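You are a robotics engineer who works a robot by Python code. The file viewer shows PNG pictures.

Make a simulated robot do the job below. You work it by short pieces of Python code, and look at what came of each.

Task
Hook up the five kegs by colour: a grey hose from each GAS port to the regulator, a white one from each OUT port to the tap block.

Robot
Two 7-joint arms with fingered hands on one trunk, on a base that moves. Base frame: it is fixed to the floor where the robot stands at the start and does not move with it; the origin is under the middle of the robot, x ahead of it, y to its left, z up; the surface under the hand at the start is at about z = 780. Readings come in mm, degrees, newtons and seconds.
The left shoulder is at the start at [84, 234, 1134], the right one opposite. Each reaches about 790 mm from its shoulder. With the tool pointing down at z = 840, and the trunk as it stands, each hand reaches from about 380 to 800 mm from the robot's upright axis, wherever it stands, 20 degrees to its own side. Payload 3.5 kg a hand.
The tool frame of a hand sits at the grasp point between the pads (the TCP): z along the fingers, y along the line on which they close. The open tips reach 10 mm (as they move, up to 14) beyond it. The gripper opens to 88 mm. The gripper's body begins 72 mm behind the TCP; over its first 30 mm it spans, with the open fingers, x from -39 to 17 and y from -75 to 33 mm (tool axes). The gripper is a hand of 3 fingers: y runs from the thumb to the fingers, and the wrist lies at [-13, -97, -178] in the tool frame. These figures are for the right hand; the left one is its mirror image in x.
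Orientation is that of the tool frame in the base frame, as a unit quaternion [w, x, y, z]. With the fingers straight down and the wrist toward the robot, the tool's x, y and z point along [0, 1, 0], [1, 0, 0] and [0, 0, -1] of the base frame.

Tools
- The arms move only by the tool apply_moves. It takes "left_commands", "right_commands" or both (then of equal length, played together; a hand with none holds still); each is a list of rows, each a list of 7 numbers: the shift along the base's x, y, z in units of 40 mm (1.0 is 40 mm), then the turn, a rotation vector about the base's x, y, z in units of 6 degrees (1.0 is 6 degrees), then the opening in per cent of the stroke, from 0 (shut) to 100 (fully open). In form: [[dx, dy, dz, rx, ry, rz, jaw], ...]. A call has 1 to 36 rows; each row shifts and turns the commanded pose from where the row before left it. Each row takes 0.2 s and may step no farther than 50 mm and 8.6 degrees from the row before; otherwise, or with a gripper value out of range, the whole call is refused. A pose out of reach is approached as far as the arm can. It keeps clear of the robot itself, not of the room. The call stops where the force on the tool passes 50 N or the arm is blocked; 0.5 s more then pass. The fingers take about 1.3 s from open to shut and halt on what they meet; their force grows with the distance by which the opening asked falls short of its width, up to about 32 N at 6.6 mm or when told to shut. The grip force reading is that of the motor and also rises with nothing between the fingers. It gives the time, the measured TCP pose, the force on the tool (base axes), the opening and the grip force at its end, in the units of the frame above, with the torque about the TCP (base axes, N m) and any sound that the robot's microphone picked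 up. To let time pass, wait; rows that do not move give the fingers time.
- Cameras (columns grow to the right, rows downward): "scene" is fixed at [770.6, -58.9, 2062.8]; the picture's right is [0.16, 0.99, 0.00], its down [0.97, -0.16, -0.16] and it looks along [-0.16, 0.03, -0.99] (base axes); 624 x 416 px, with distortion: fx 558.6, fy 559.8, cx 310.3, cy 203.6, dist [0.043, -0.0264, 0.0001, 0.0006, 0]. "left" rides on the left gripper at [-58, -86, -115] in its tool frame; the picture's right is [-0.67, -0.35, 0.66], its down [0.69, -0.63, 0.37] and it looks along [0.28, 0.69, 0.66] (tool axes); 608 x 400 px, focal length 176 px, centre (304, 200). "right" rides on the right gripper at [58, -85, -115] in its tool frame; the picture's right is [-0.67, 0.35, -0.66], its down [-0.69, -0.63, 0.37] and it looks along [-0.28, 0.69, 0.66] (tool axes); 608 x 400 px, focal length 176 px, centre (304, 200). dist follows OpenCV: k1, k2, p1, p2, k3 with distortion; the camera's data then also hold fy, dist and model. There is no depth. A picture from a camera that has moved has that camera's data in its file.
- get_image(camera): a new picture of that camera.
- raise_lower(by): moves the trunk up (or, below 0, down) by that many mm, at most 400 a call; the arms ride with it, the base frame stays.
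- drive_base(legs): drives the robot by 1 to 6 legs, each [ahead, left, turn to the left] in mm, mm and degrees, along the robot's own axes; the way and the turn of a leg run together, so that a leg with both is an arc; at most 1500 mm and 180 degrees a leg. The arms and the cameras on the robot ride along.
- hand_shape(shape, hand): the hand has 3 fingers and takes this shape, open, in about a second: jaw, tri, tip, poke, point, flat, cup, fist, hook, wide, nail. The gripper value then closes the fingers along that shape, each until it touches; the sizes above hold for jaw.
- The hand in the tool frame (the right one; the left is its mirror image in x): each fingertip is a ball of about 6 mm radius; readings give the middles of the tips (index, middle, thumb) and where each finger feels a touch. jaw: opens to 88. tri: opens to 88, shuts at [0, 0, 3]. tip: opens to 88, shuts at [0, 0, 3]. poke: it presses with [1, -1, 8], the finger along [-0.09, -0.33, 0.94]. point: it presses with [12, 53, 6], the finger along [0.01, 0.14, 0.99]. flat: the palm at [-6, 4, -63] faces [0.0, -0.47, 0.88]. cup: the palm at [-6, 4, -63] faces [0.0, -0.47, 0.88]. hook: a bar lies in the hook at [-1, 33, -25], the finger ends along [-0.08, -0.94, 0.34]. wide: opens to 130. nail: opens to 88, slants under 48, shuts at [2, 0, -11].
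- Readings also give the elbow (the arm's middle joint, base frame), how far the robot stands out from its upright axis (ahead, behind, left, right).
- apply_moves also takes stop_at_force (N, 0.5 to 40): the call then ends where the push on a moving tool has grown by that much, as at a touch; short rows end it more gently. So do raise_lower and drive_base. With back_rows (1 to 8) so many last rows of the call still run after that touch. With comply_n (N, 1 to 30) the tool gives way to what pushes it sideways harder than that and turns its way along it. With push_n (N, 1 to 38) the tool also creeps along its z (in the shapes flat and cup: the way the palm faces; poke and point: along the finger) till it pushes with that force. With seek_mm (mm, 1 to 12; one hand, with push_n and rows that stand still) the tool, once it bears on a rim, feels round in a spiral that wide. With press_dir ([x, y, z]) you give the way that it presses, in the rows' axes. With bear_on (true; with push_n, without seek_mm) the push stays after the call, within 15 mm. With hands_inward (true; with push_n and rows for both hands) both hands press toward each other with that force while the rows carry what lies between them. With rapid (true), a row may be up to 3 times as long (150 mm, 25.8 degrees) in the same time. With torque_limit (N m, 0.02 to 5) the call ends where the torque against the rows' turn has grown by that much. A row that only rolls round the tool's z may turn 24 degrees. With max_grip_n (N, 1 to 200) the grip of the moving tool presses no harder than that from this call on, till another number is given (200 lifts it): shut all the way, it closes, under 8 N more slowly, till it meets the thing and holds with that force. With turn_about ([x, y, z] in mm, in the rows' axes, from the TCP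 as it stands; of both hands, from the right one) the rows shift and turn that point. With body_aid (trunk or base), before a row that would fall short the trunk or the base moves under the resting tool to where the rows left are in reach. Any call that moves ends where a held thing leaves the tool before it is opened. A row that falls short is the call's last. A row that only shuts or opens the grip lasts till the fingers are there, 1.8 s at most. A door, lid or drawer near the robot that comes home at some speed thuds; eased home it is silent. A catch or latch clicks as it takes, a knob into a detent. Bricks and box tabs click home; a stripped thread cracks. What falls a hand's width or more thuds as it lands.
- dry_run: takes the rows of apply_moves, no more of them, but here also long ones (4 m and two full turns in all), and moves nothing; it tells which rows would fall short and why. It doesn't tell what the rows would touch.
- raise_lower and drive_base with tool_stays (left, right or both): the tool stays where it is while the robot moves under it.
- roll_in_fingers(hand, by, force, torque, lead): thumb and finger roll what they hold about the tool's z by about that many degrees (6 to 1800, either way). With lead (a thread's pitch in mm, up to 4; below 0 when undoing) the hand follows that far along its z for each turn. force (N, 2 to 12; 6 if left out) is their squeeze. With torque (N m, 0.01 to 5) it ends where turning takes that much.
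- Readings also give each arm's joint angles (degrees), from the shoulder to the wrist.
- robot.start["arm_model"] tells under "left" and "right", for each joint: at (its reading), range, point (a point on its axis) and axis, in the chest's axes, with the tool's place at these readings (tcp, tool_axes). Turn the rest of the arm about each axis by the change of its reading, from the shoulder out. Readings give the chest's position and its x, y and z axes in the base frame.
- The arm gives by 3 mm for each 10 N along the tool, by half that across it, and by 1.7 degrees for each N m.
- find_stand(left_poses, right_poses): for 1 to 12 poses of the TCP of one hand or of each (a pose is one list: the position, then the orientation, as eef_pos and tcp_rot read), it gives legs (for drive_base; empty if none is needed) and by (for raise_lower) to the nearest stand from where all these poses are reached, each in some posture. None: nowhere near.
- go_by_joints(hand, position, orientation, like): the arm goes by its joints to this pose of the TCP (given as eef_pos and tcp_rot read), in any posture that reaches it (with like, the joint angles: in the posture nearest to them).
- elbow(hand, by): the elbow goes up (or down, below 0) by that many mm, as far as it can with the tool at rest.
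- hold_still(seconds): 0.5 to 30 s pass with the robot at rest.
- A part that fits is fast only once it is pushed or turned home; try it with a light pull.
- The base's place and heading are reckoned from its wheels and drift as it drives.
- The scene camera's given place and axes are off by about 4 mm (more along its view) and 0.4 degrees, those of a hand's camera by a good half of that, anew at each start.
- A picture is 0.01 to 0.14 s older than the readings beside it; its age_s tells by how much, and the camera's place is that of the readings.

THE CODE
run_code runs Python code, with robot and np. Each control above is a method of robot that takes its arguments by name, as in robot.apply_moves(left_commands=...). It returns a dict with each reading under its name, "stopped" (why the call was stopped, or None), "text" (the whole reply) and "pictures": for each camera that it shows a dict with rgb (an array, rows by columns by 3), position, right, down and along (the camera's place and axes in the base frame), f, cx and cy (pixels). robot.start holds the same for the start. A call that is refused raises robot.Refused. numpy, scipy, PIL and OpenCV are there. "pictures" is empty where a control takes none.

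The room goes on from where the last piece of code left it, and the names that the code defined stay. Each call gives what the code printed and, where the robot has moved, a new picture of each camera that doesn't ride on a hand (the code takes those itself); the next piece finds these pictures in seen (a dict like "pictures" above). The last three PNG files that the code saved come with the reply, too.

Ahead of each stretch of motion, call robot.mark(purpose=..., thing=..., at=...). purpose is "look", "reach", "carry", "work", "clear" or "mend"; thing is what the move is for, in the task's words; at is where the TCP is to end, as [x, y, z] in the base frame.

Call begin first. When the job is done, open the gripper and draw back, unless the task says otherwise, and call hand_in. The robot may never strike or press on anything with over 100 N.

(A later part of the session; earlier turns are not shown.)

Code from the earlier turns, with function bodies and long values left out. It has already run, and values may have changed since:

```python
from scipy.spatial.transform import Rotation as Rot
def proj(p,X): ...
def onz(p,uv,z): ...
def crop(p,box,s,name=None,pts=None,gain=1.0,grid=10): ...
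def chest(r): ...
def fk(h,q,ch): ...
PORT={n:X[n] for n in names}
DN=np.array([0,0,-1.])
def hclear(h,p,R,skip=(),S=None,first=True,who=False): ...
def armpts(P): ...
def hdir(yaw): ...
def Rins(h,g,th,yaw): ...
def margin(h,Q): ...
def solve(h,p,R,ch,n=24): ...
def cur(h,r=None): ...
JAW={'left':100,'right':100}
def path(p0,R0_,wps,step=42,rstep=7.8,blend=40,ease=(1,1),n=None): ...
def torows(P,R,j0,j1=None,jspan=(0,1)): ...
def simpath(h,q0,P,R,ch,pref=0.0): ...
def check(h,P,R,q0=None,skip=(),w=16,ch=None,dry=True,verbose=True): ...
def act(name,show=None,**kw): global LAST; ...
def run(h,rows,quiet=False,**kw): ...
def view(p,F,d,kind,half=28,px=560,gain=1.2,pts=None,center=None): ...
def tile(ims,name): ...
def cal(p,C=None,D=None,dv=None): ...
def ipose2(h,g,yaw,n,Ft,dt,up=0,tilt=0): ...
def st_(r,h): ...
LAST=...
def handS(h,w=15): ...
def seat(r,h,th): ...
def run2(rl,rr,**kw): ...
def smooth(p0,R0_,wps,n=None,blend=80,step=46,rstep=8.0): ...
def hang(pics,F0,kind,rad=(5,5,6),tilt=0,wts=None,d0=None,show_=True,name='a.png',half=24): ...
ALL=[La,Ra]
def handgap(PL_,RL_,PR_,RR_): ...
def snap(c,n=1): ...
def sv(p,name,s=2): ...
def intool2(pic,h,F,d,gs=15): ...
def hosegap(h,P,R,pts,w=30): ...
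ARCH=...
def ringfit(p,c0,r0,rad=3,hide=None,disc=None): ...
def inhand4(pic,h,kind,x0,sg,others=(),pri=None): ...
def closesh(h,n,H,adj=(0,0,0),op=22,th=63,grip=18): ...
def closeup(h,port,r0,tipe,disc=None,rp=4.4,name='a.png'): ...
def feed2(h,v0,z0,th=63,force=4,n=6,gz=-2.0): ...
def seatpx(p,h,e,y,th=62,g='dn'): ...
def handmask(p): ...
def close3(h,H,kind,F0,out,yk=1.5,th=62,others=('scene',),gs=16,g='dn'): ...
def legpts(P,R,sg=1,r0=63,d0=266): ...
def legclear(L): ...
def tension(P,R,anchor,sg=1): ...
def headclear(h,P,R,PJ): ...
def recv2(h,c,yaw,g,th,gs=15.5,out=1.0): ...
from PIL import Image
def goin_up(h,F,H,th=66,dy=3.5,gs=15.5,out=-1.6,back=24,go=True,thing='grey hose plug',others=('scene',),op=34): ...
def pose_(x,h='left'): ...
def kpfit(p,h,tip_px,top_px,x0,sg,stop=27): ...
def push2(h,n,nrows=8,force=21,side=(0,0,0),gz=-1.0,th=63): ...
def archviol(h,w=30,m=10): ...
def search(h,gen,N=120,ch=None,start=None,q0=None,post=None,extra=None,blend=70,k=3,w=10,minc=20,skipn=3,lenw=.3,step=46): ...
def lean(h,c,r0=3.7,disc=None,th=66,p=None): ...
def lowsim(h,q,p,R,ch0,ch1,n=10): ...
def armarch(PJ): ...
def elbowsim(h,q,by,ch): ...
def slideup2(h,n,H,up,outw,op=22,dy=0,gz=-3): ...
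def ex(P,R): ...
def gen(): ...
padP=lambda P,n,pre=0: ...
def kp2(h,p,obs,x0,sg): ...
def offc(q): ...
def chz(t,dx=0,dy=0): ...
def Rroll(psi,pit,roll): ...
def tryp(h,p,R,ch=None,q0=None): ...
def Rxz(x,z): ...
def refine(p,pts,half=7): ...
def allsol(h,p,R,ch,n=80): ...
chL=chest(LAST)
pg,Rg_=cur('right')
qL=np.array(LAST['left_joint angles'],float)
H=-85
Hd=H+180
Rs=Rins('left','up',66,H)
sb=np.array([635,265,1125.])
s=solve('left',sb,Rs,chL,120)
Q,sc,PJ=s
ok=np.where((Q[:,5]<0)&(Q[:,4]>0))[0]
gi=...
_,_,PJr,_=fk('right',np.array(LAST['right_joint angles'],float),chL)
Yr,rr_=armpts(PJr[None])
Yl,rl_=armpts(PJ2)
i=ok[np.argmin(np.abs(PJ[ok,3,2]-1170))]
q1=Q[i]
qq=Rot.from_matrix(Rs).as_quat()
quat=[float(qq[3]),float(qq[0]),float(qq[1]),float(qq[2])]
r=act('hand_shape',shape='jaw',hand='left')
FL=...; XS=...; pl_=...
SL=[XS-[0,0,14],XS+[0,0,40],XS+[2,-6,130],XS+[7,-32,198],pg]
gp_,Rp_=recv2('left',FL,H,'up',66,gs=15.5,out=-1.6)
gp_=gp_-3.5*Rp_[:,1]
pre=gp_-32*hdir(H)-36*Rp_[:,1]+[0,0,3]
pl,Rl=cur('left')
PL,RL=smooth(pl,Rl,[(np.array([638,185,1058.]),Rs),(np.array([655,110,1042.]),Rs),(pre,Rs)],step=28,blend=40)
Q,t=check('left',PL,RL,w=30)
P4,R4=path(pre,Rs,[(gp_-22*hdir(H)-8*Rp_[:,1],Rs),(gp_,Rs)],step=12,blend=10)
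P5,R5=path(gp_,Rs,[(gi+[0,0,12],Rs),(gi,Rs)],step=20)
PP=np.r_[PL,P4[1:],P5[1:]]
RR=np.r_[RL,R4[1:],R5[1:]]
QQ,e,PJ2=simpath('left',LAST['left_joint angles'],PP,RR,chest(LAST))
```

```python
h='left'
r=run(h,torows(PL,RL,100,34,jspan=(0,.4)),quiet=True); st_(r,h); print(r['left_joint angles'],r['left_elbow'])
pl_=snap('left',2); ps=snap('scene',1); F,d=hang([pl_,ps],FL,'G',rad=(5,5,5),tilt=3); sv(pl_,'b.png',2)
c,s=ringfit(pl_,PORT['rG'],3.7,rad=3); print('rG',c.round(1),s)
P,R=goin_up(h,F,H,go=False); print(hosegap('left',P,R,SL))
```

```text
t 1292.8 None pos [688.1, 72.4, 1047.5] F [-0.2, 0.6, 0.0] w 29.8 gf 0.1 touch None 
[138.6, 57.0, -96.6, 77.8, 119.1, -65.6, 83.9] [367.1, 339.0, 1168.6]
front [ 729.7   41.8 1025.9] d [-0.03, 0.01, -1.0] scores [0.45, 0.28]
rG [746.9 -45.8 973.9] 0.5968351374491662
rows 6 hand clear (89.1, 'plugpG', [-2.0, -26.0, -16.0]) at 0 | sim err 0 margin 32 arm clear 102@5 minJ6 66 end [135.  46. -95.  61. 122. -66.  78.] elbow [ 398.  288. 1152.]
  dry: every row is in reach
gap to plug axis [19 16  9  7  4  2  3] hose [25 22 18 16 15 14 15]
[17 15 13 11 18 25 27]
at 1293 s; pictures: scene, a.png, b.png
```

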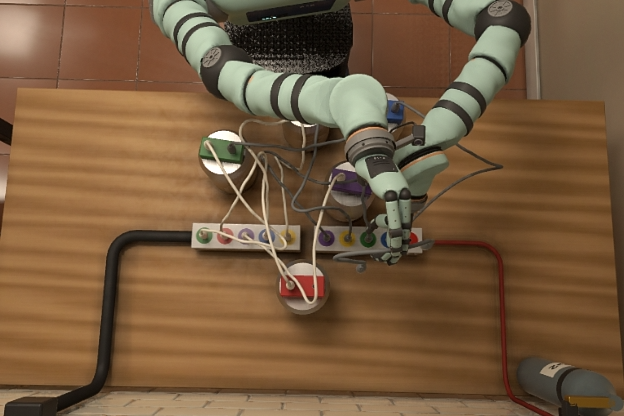

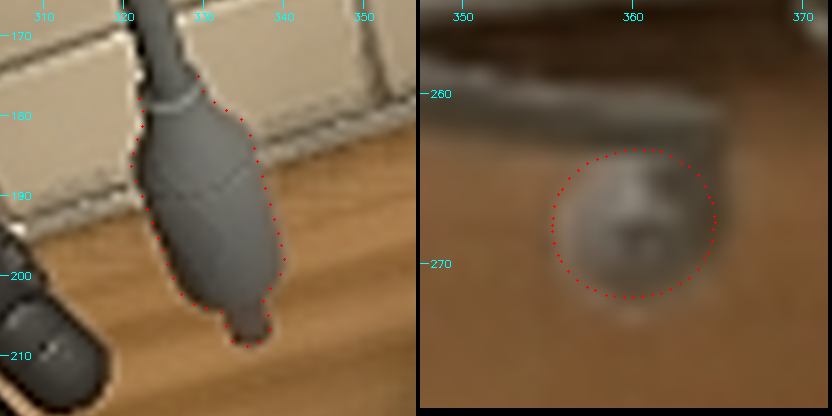

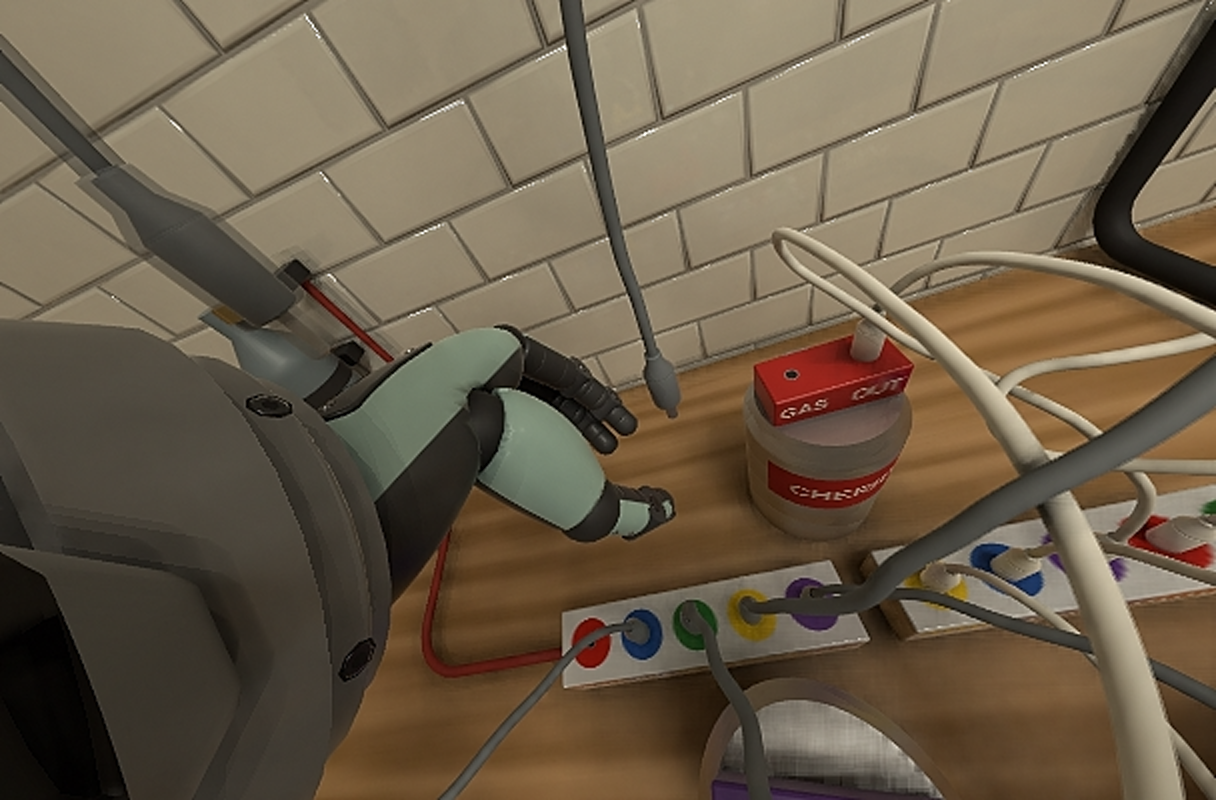

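```python
pl_=snap('left',1); ps=snap('scene',1); F,d=hang([pl_,ps],F,'G',rad=(4,4,4),tilt=2)
P,R=goin_up(h,F,H,go=True,back=22)
pics=[snap('left',2),snap('scene',1)]
F2,d2=hang(pics,F,'G',rad=(3,3,3),tilt=3,wts=[1,.6],name='b.png'); a=intool2(pics[0],h,F,d,15); b=intool2(pics[0],h,F2,d2,15)
crop(pics[0],(273,195,363,275),10,'a.png',gain=2.0,grid=5)
```

```text
front [ 729.9   41.8 1025.8] d [-0.03, 0.0, -1.0] scores [0.45, 0.28]
rows 6 hand clear (89.1, 'plugpG', [-2.0, -26.0, -16.0]) at 0 | sim err 0 margin 32 arm clear 102@5 minJ6 66 end [135.  46. -95.  61. 122. -66.  78.] elbow [ 398.  288. 1152.]
  dry: every row is in reach
gap to plug axis [20 16  9  6  3  2  3] hose [25 22 17 15 14 14 15]
t 1295.0 None pos [725.4, 40.3, 1044.5] F [-0.2, -0.5, 0.1] w 29.8 gf 0.1 touch None 
[-1.  -0.8  0.4] elbow [393.4, 292.7, 1152.6]
front [ 730.6   40.4 1026.5] d [0.01, -0.0, -1.0] scores [0.36, 0.27]
plug in tool: along 16.0 out 2.4 y 4.8 theta 114.5
plug in tool: along 15.4 out 1.1 y 4.9 theta 113.9
at 1295 s; pictures: scene, b.png, a.png
```

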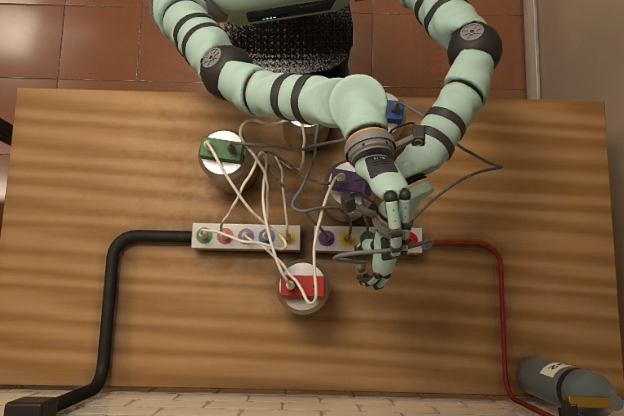

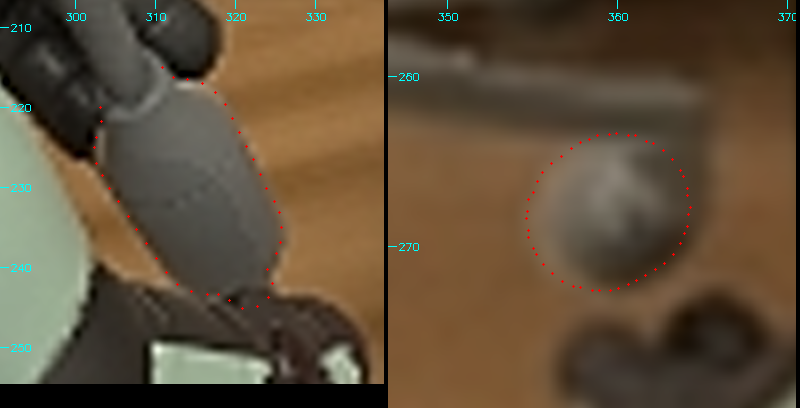

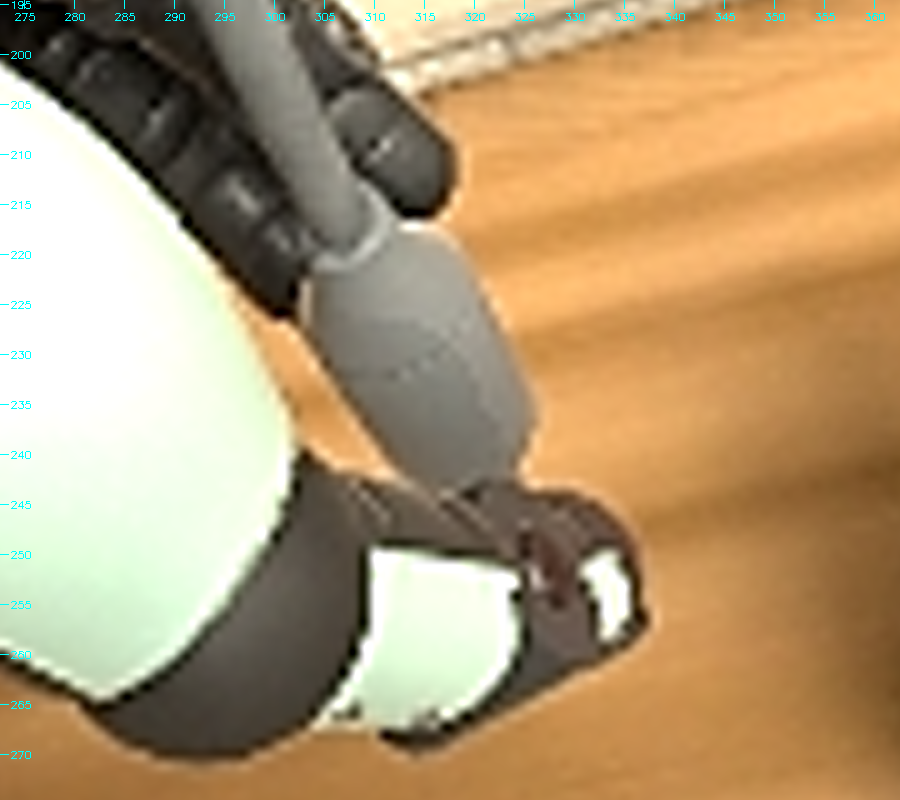

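```python
F0=(F+2*F2)/3-[0.6,0,0]
s_=close3('left',Hd,'G',F0,0.5,th=114,gs=15.8,yk=1.3)
r=act('hold_still',seconds=0.5); seat(r,h,114); print(r['right_fingertips'])
p=snap('left',4); crop(p,(273,195,363,275),10,'a.png',gain=2.0,grid=5)
ps=snap('scene',3); crop(ps,(335,245,395,300),14,'b.png',gain=2.0,grid=5)
```

```text
left over [-1.7 -0.9 -0.3]
t 1297.7 None pos [730.1, 42.4, 1045.2] F [-0.8, 0.0, 0.5] w 9.6 gf 6.6 touch [[-3.1, 7.5, 1.5], [8.3, 7.3, 4.4], [1.4, -7.0, 1.8]] 
t 1297.7 gf 6.6 w 9.6 centre [-1.   1.5] ridges -4.0 3.4 tips y [ 11.7  11.3 -10. ]
t 1298.2 gf 7.1 w 10.1 centre [-1.4  1.5] ridges -4.1 3.3 tips y [11.7 11.3 -9.9]
[[1.9, 3.5, 4.0], [-7.9, 5.5, 4.9], [-1.9, -10.0, 3.2]]
at 1298 s; pictures: scene, a.png, b.png
```

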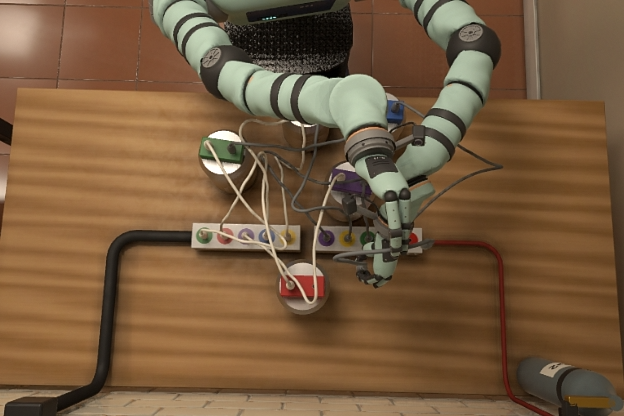

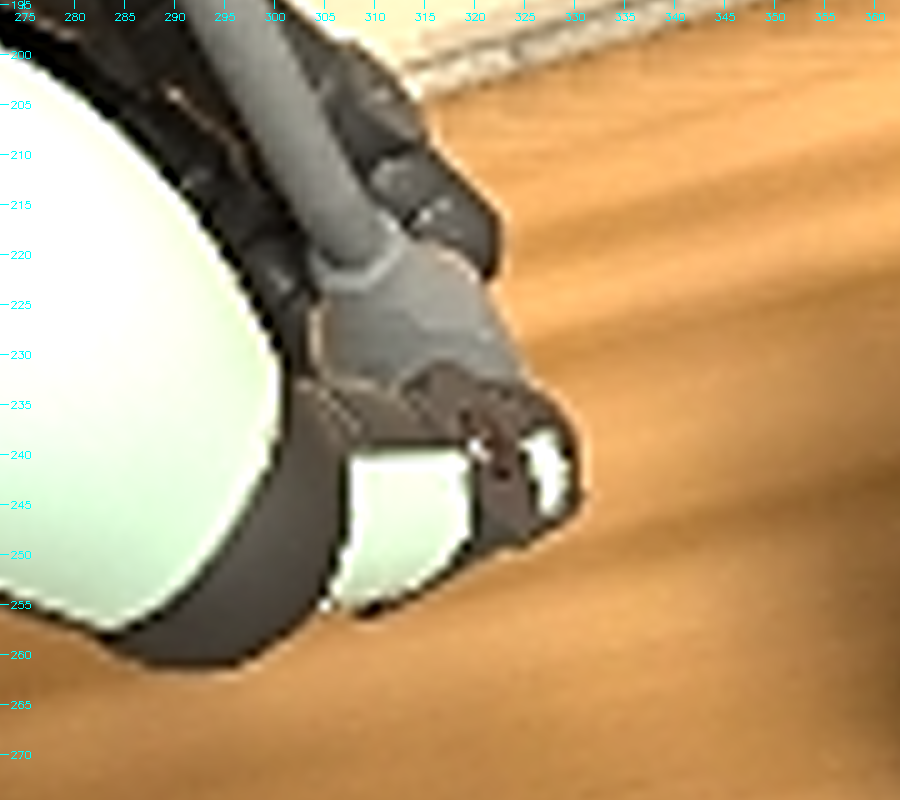

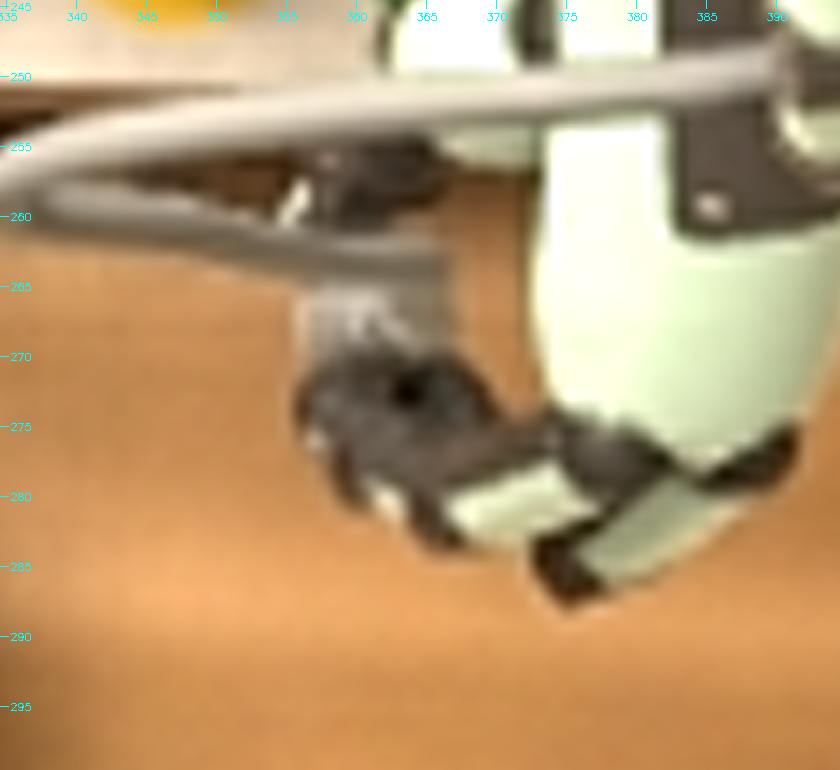

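```python
p=snap('left',8)
ims=[]
for x0 in ([15.8,2.5,1.5,114,0],[15.8,2.5,1.5,114,-4]):
    Fh,dh,Ft,dt=inhand4(p,h,'G',x0,[1.2,.7,.6,4,4]); ims.append(view(p,Fh,dh,'G',half=22,px=620,gain=2.0))
tile(ims,'a.png')
Fh,dh,Ft,dt=kp2(h,p,[(p,-33,(308.3,219.8),.5)],[15.8,2.6,1.5,114,0],[1,.6,.5,6,6])
for side in (0,-3,-6):
    Ft_,dt_=pose_([15.8,2.6,1.5,114,side],h); F_=p['tp']+p['tR']@Ft_; d_=p['tR']@dt_; print(side,'tip',np.ravel(proj(cal(p),F_+14.3*d_)).round(1),'top',np.ravel(proj(cal(p),F_-33*d_)).round(1))
crop(p,(298,210,338,262),20,'b.png',gain=2.4,grid=2)
```

```text
in hand: along 16.4 out 0.8 y 1.5 theta 113.0 side -2.8 score 0.267 | tip [ 730.4   40.6 1009.6] tilt 3.1
in hand: along 14.6 out 1.1 y 2.0 theta 112.8 side -6.0 score 0.267 | tip [ 729.2   40.7 1011.6] tilt 6.3
x [ 15.7   2.5   1.5 118.4  -1.4] res [-0.1  0.1 -0.1 -0.2  0.1  0.7 -0.2] tip [ 730.8   45.2 1011.8] tilt 4.6 [-0.   0.1 -1. ]
0 tip [321.9 246.1] top [306.9 221.3]
-3 tip [322.5 247.4] top [306.5 220.5]
-6 tip [323.2 248.6] top [306.2 219.8]
at 1298 s; pictures: a.png, b.png
```

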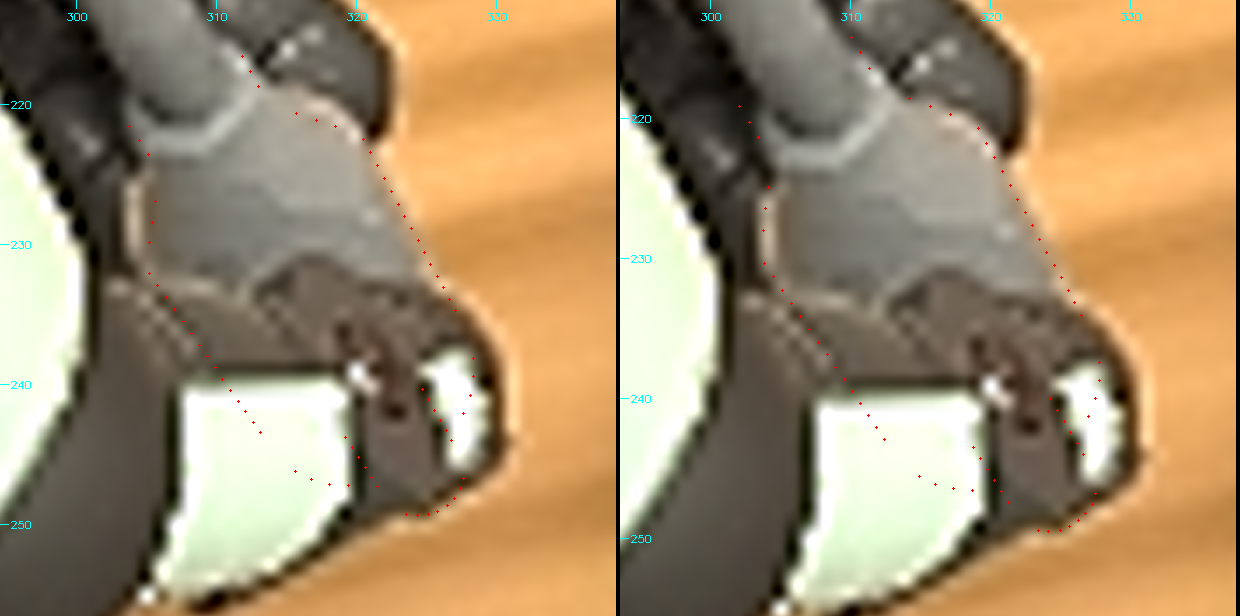

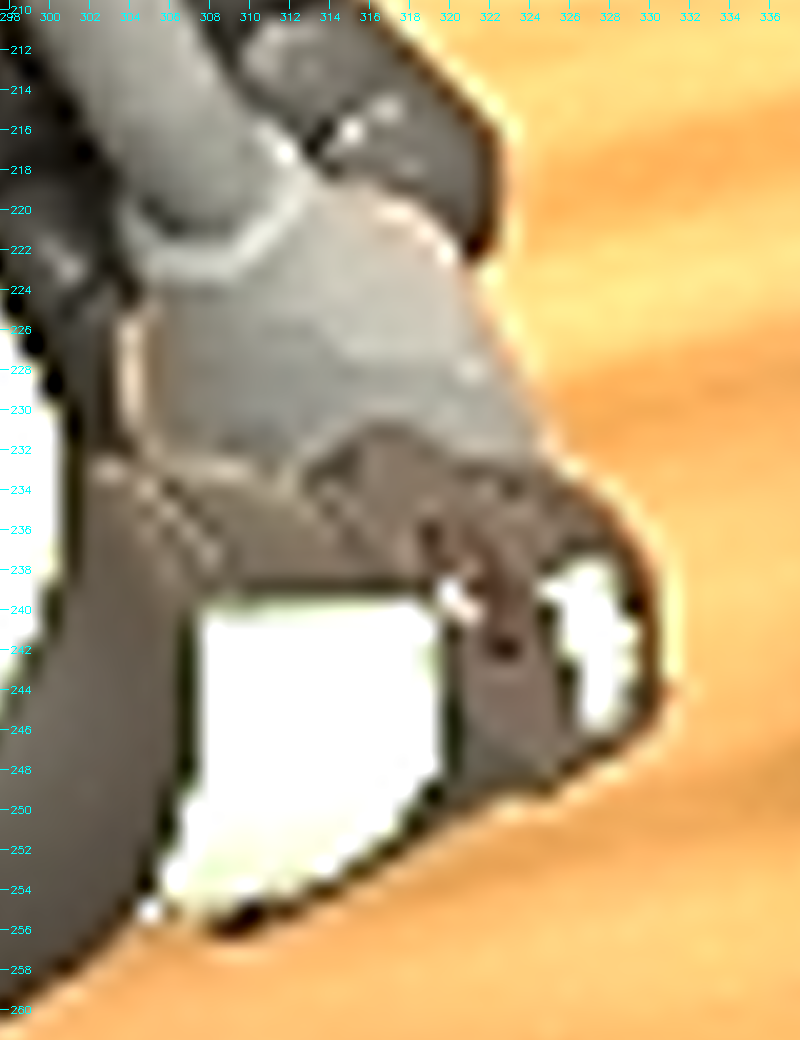

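```python
Fh,dh,Ft,dt=kp2(h,p,[(p,-33,(308.2,219.5),.5),(p,14.3,(323.7,246.8),.6)],[15.7,2.0,1.5,114,-1],[.9,.8,.5,6,5]); x1=kp2.x
c,s=ringfit(p,PORT['rG'],3.7,rad=3); print('rG',c.round(1),s); 
uW=[(433,192)]
p1,R1=ipose2(h,'dn',Hd,'rG',Ft,dt,up=22); p0,R0_=cur(h); print(p1.round(1),(p1-p0).round(1),hclear(h,p1,R1,who=True,first=False,S=handS(h,11)))
P,R=smooth(p0,R0_,[(p1+[0,12,10],R1),(p1,R1)],step=20,blend=15); Q,t=check(h,P,R,w=11); print('W5',hosegap(h,P,R,ARCH['W5'][::3],w=11),'all',10-archviol(h,11)(P,R))
pg,Rg_=cur('right'); Pg=pg+(P-p0); Q,t=check('right',Pg,np.repeat(Rg_[None],len(P),0),w=5)
sv(p,'b.png',2)
crop(p,(330,100,560,330),5,'c.png',gain=1.3,grid=10,pts=proj(cal(p),ARCH['W5'][20:60]))
```

```text
x [ 15.7   1.3   1.5 114.3  -3.1] res [-0.3  0.2 -0.3  0.   0.  -0.9 -0.   0.1 -0.4] tip [ 730.2   41.8 1011.5] tilt 3.2 [-0.1 -0.  -1. ]
rG [748.2 -46.  973.9] 0.623043657648603
[ 745.7  -45.5 1014.3] [ 15.6 -87.9 -30.9] (33.3, 'plugrO', [-2.0, -20.0, -16.0])
rows 13 hand clear (33.3, 'plugrO', [-2.0, -20.0, -16.0]) at 13 | sim err 0 margin 35 arm clear 54@12 minJ6 61 end [133.  31. -95.  49. 116. -61.  80.] elbow [ 414.  212. 1130.]
  dry: every row is in reach
W5 [71 71 69 65 58 49 38 25 14  5 -1 -3 -4 -4] all -0.6279134044503891
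rows 13 hand clear (224.8, 'wall', [-10.0, 29.0, -17.0]) at 13 | sim err 0 margin 28 arm clear 45@0 minJ6 61 end [129.  33. -48.  60.  24. -68.  77.] elbow [ 413. -229. 1133.]
  dry: every row is in reach
at 1298 s; pictures: scene, b.png, c.png
```

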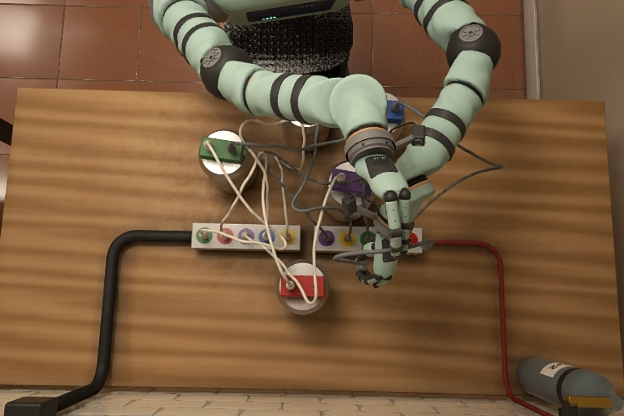

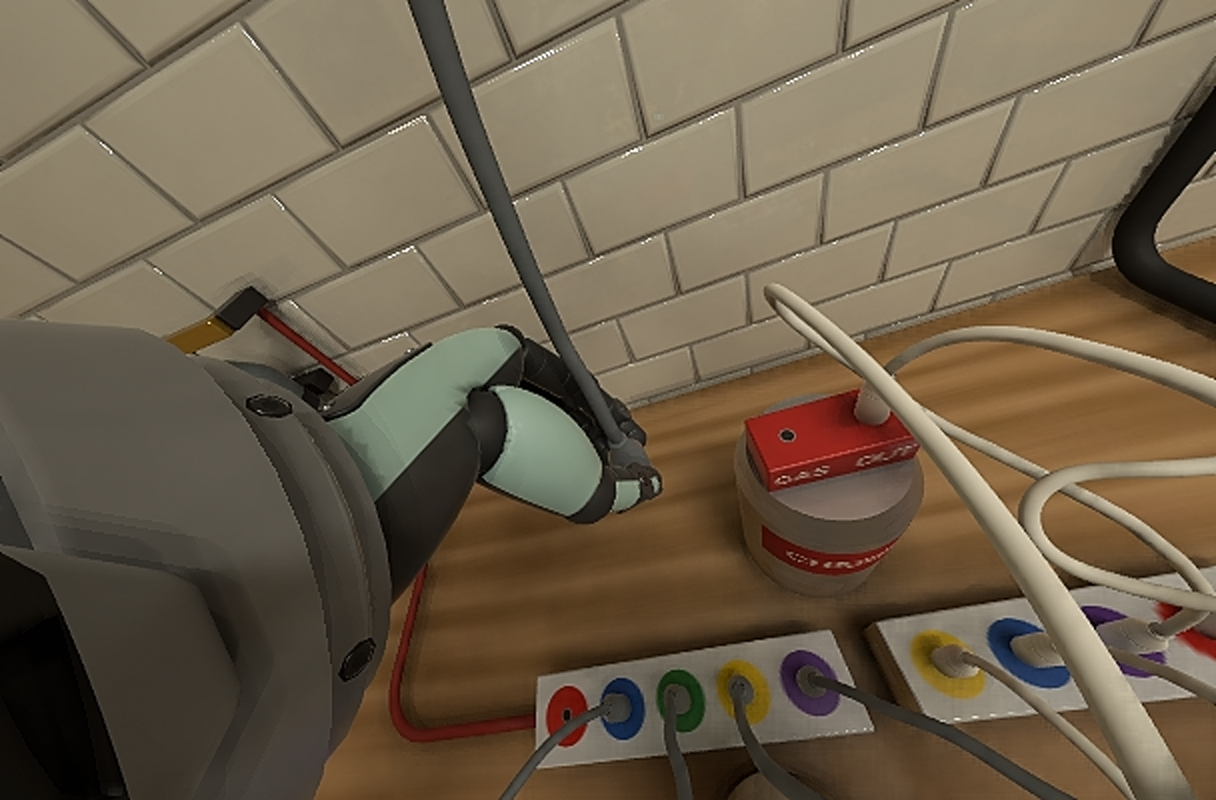

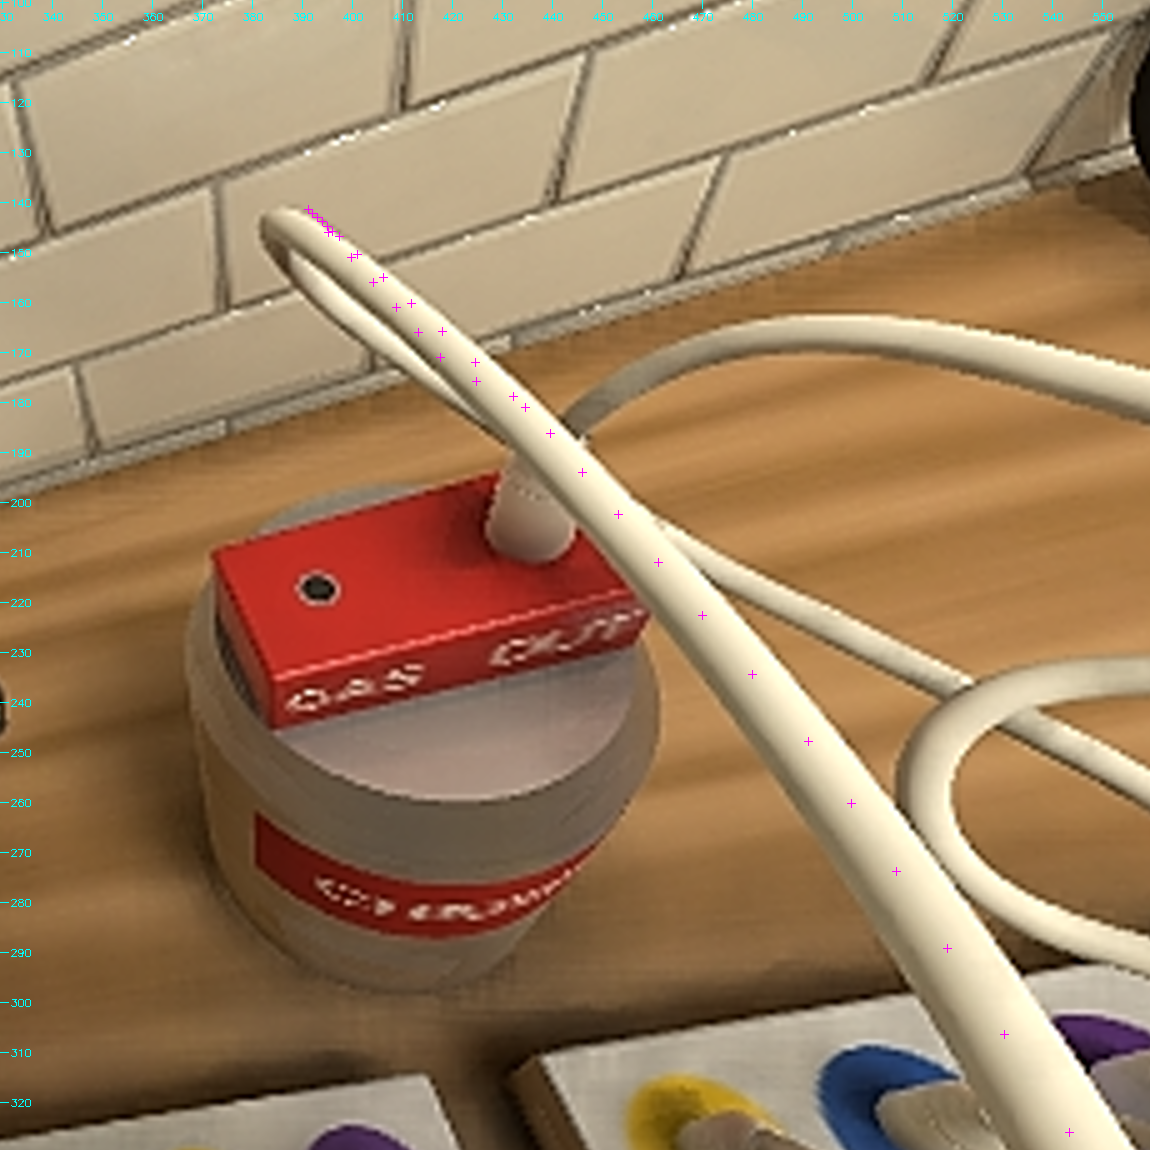

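```python
PORT['rG']=np.array([747.6,-45.8,973.9])
p1,R1=ipose2(h,'dn',Hd,'rG',Ft,dt,up=19); p0,R0_=cur(h)
P,R=smooth(p0,R0_,[(p1+[0,12,11],R1),(p1,R1)],step=20,blend=15); n=len(P)
Pg=pg+(P-p0)+np.linspace(0,1,n)[:,None]*np.array([2,0,-2.]); Rg2=np.repeat(Rg_[None],n,0)
robot.mark(purpose='carry',thing='grey hose plug to the GAS port of the red keg',at=[float(v) for v in p1])
r=run2(torows(P,R,0),torows(Pg,Rg2,0)); st_(r,h); st_(r,'right'); seat(r,h,114); print((cur(h)[0]-p1).round(1),r['right_fingertips'],r['left_elbow'])
p=snap('left',4); F_=p['tp']+p['tR']@Ft; d_=p['tR']@dt
crop(p,(273,165,403,275),8,'b.png',gain=1.7,grid=5)
p,c=closeup(h,PORT['rG'],3.7,F_+14.3*d_,rp=3.0)
```

```text
t 1301.9 None pos [745.5, -47.4, 1010.0] F [0.1, 0.8, 0.2] w 10.2 gf 6.5 touch [[-3.8, 6.9, 2.0], [7.7, 7.4, 4.6], [1.6, -6.0, 1.4]] 
t 1301.9 None pos [742.9, -24.9, 1337.8] F [0.6, 0.5, -0.3] w 0.2 gf 9.5 touch None 
t 1301.9 gf 6.5 w 10.2 centre [-0.8  1.7] ridges -4.2 3.4 tips y [11.7 11.3 -9.9]
[-0.5 -1.4 -1.3] [[1.9, 3.5, 4.0], [-7.9, 5.5, 4.9], [-1.9, -10.0, 3.2]] [412.3, 216.2, 1137.0]
port [746.8 -47.  973.9] tip est - port [ 0.8 -0.5  3.5] hole px [324.3 249.3] tip px [323.5 246.8] above hole px [323.4 247.7] J [[-0.34, -0.91, -0.26], [-0.83, 0.4, -0.46]]
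at 1302 s; pictures: scene, b.png, a.png
```

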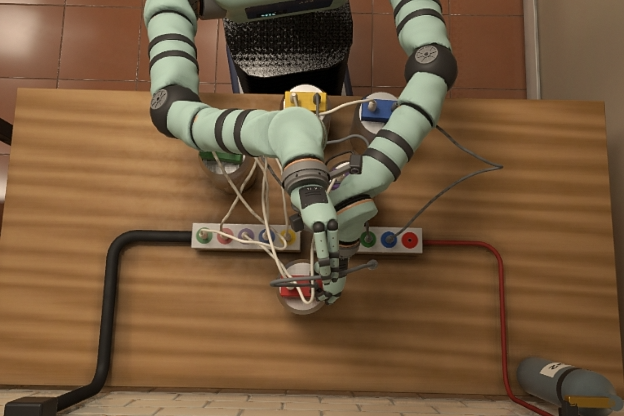

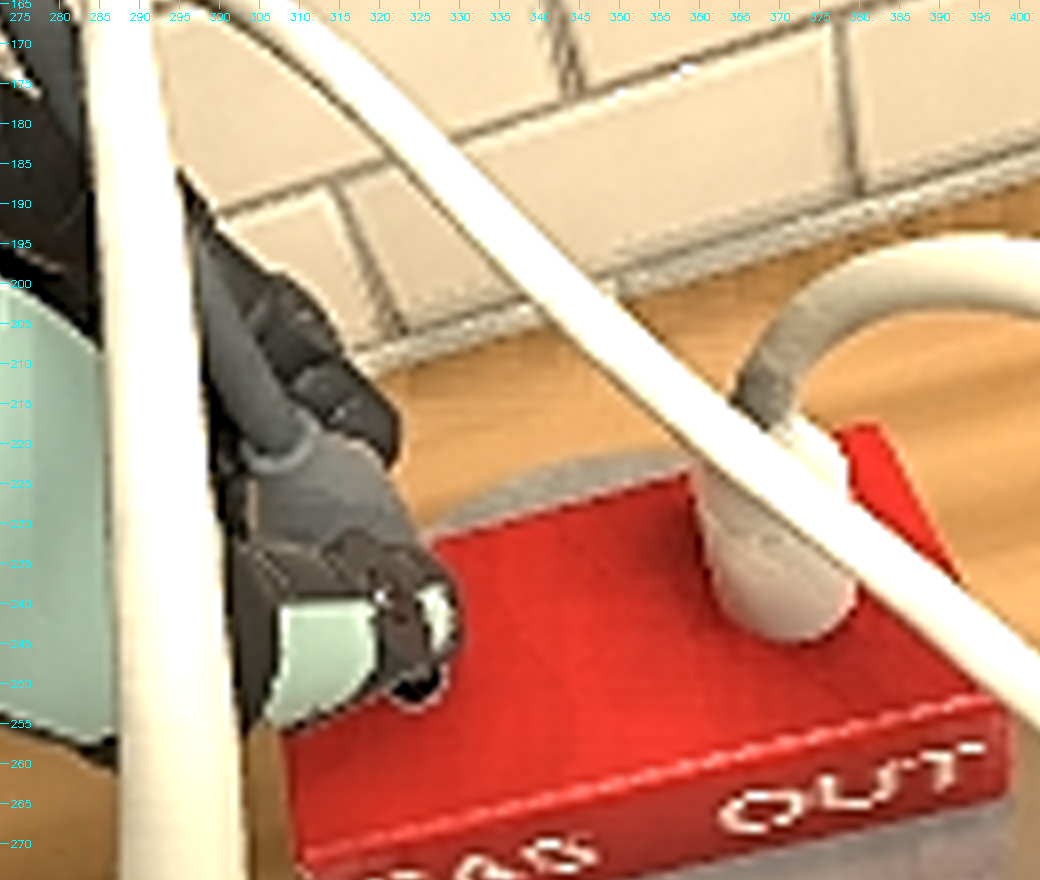

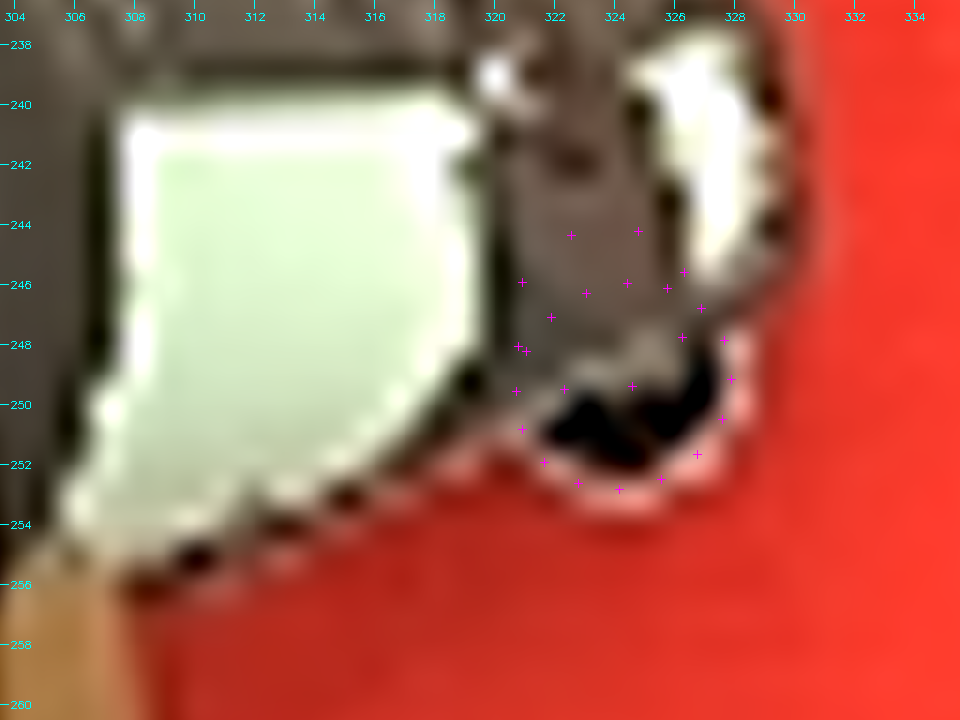

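```python
robot.mark(purpose='work',thing='plug into the GAS port of the red keg',at=[745.,-47.,998.])
z0=cur(h)[0][2]-3.5
dep,p=feed2(h,(-0.7,0.4),z0,th=114,n=7,force=4.5)
p,c2,g_,dl=lean(h,c,3.7,th=114); print(dl.round(3))
```

```text
t 1303.9 stopped in row 7 (left hand): the force on the tool changed by as much as was asked; the commanded pose now lies on the row's line, as far along as the tool got pos [746.2, -45.2, 1002.9] F [-0.1, -1.1, 1.1] w 9.7 gf 6.7 touch [[-3.1, 5.6, 1.9], [7.7, 6.7, 2.6], [0.7, -6.4, 2.4]] 
depth 3.6
t 1303.9 gf 6.7 w 9.7 centre [-2.   0.6] ridges -3.8 3.5 tips y [  9.7  11.3 -11.3]
t 1303.9 gf 6.7 w 9.7 centre [-2.   0.6] ridges -3.8 3.5 tips y [  9.7  11.3 -11.3]
port [744.7 -47.5 973.9] grip rel port [ 2.   3.7 26. ]
[-0.1 -0.1 -1. ]
at 1306 s; pictures: scene, a.png
```

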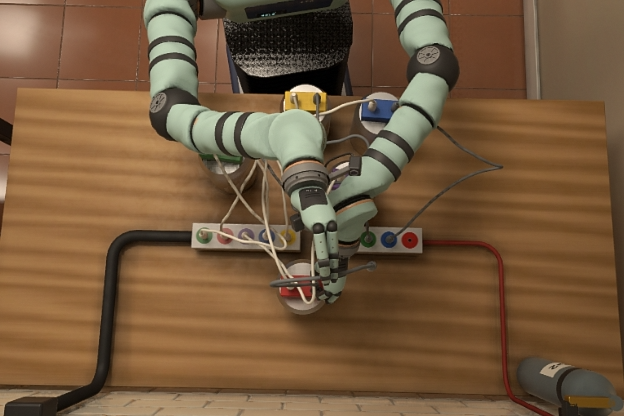

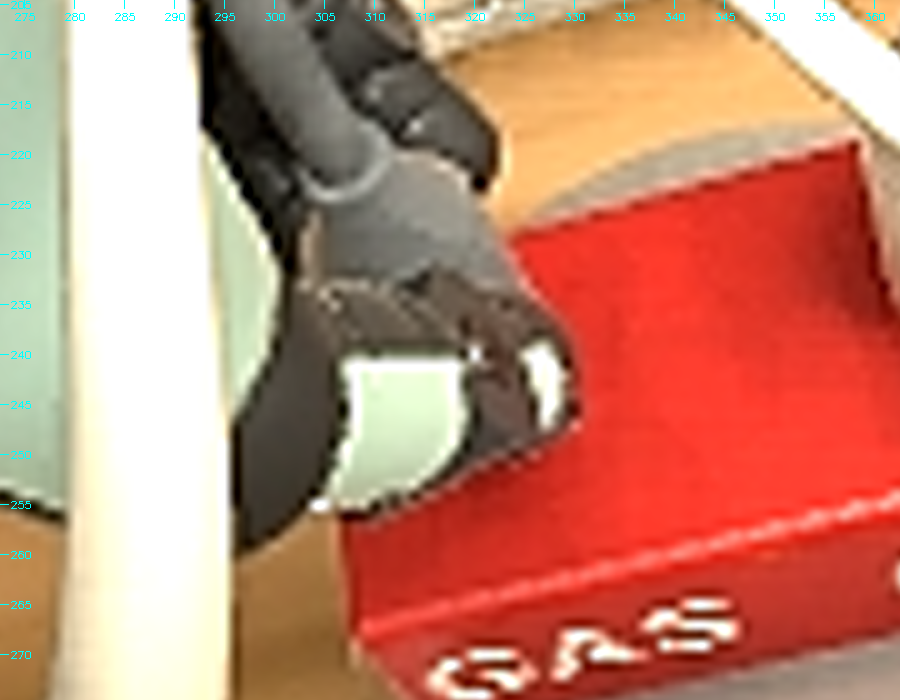

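```python
ph=[q for q in ALL[-8:] if q['name']=='left']; print([q['tp'].round(1).tolist() for q in ph])
pa=ph[-3]; pb=snap('left',5); print(pa['tp'].round(1),pb['tp'].round(1))
# block corner and white plug as references in both pictures
for q,uvs in ((pa,[(310.3,272),(381.5,217.5)]),(pb,[(307.8,268.3),(358.3,218.7)])): print([onz(cal(q),u,973.9).round(1).tolist() for u in uvs])
tile([crop(pa,(296,205,396,285),6,gain=1.5,grid=5),crop(pb,(296,205,396,285),6,gain=1.5,grid=5,pts=proj(cal(pb),[c]))],'a.png')
F3,d3,Ft3,dt3=inhand4(pb,h,'G',[15.5,2.5,0.6,114,0],[1,.7,.6,5,5]); print((F3+14.3*d3-c).round(1)); Image.fromarray(view(pb,F3,d3,'G',half=22,px=620,gain=2.0)).save('b.png')
```

```text
[[730.4, 41.6, 1044.2], [730.4, 41.6, 1044.2], [745.9, -47.6, 1010.1], [745.9, -47.6, 1010.1], [746.1, -45.8, 1002.7], [746.1, -45.8, 1002.7]]
[ 745.9  -47.6 1010.1] [ 746.1  -45.8 1002.7]
[[731.1, -26.8, 973.9], [753.3, -112.9, 973.9]]
[[732.0, -25.2, 973.9], [758.4, -89.3, 973.9]]
in hand: along 15.9 out 1.4 y 0.6 theta 110.9 side -4.2 score 0.319 | tip [746.4 -47.6 968.6] tilt 3.7
[-0.3 -0.5 -4.1]
at 1306 s; pictures: a.png, b.png
```

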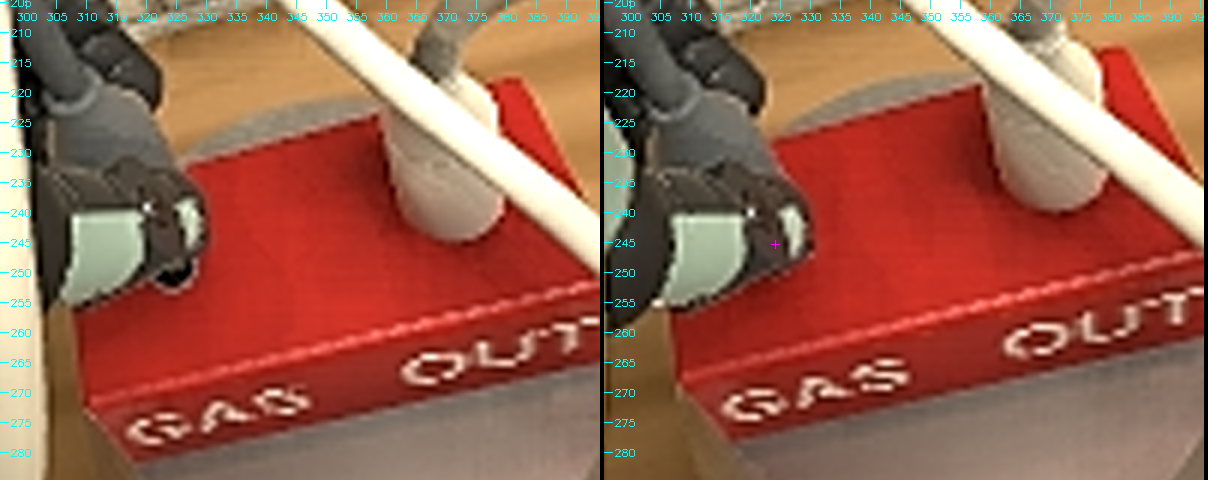

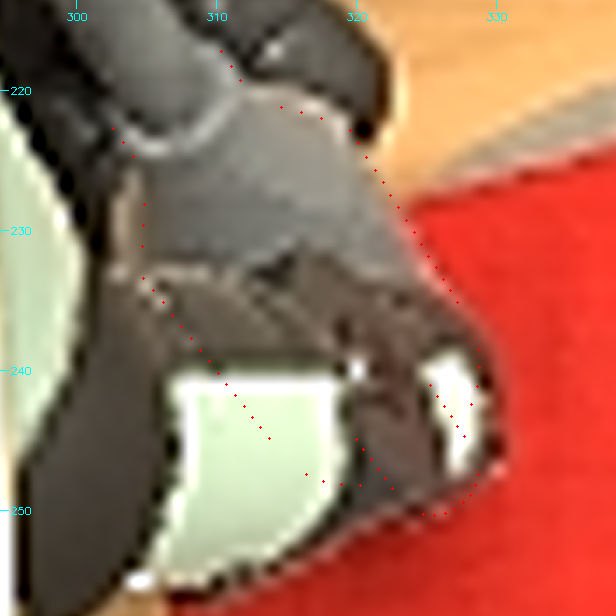

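```python
c2=np.array([747.7,-45.4,973.9])
p=slideup2(h,'rG',Hd,10.4,0.8,op=22,dy=0,gz=-2)
ps=snap('scene',2)
Fs,ds=hang([p],c2+[0,0,9.6],'G',rad=(1.5,1.5,1.5),tilt=6,nopin=True); intool2(p,h,Fs,ds,26.5); print((Fs-c2).round(1),ds.round(3))
print('corner',onz(cal(p),(311,273),973.9).round(1),'hole px',proj(cal(p),c2).round(1))
crop(p,(285,200,365,285),11,'b.png',gain=1.8,grid=5)
```

```text
t 1307.8 None pos [746.4, -44.7, 1012.4] F [0.1, -1.2, 0.5] w 19.6 gf 0.0 touch None 
front [747.8 -46.5 983.1] d [-0.03, -0.08, -1.0] scores [0.36]
plug in tool: along 26.7 out 1.0 y 1.8 theta 110.4
[ 0.1 -1.1  9.2] [-0.  -0.1 -1. ]
corner [731.8 -23.4 973.9] hole px [326.3 249.6]
at 1308 s; pictures: scene, a.png, b.png
```

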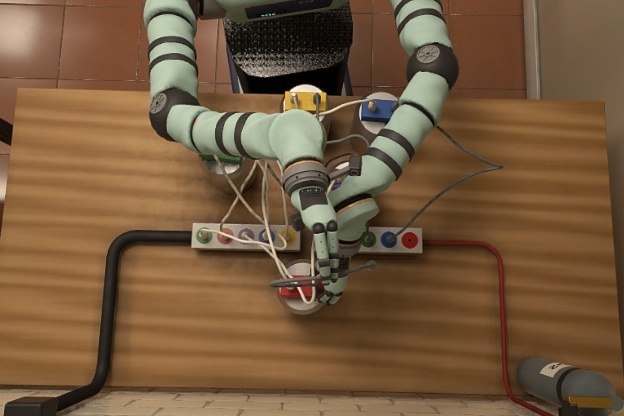

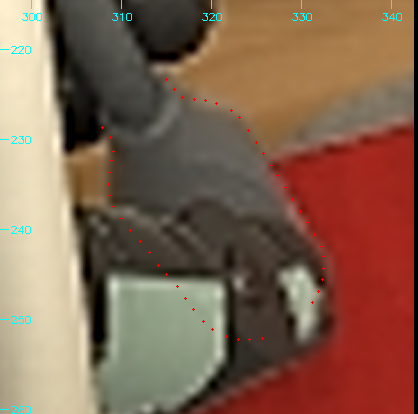

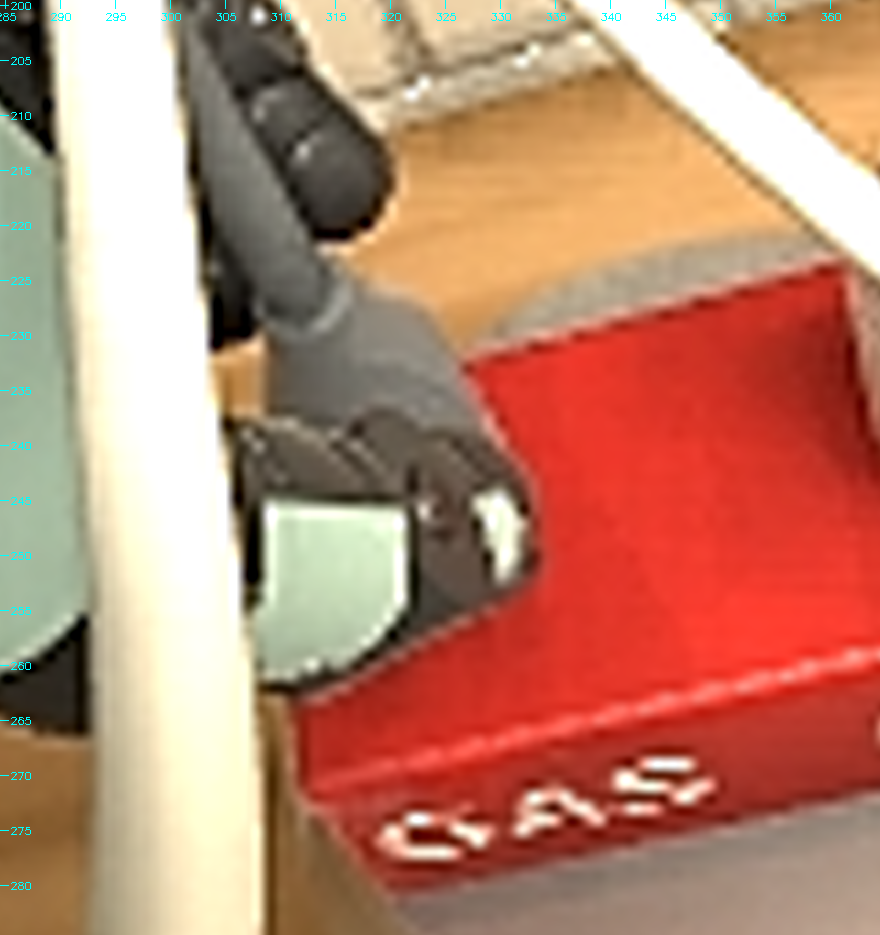

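```python
ok=closesh(h,'rG',Hd,adj=(0,0,0),op=22,th=114,grip=18); print(ok,LAST['left_fingertips'])
p=snap('left',4); crop(p,(285,200,365,285),11,'b.png',gain=1.8,grid=5)
print('corner',onz(cal(p),(312.3,272.2),973.9).round(1))
c3,s=ringfit(p,c2,3.7,rad=2); print(c3.round(1),s); T=p['tp']+np.array(LAST['left_fingertips'])@p['tR'].T; print((T-c3).round(1))
Image.fromarray(view(p,c3+[0,0,9.3],DN,'G',half=24,px=720,gain=2.0)).save('a.png')
```

```text
t 1309.4 None pos [746.3, -44.5, 1012.5] F [0.5, 0.3, 1.2] w 8.5 gf 12.1 touch [[-3.1, 6.2, 3.0], [8.4, 7.7, 4.4], [1.6, -6.7, 3.4]] 
t 1309.4 gf 12.1 w 8.5 centre [-2.4  0.8] ridges -3.1 2.5 tips y [ 8.8 10.7 -9.1]
TCP over port 38.6
True [[-4.2, 8.8, 1.1], [8.9, 10.7, 4.1], [0.5, -9.1, 1.7]]
corner [731.8 -24.6 973.9]
[747.5 -46.1 973.9] 0.5553431672396313
[[  8.   -1.5  40. ]
 [  9.4   9.3  31.9]
 [-10.    1.   36.5]]
at 1309 s; pictures: scene, b.png, a.png
```

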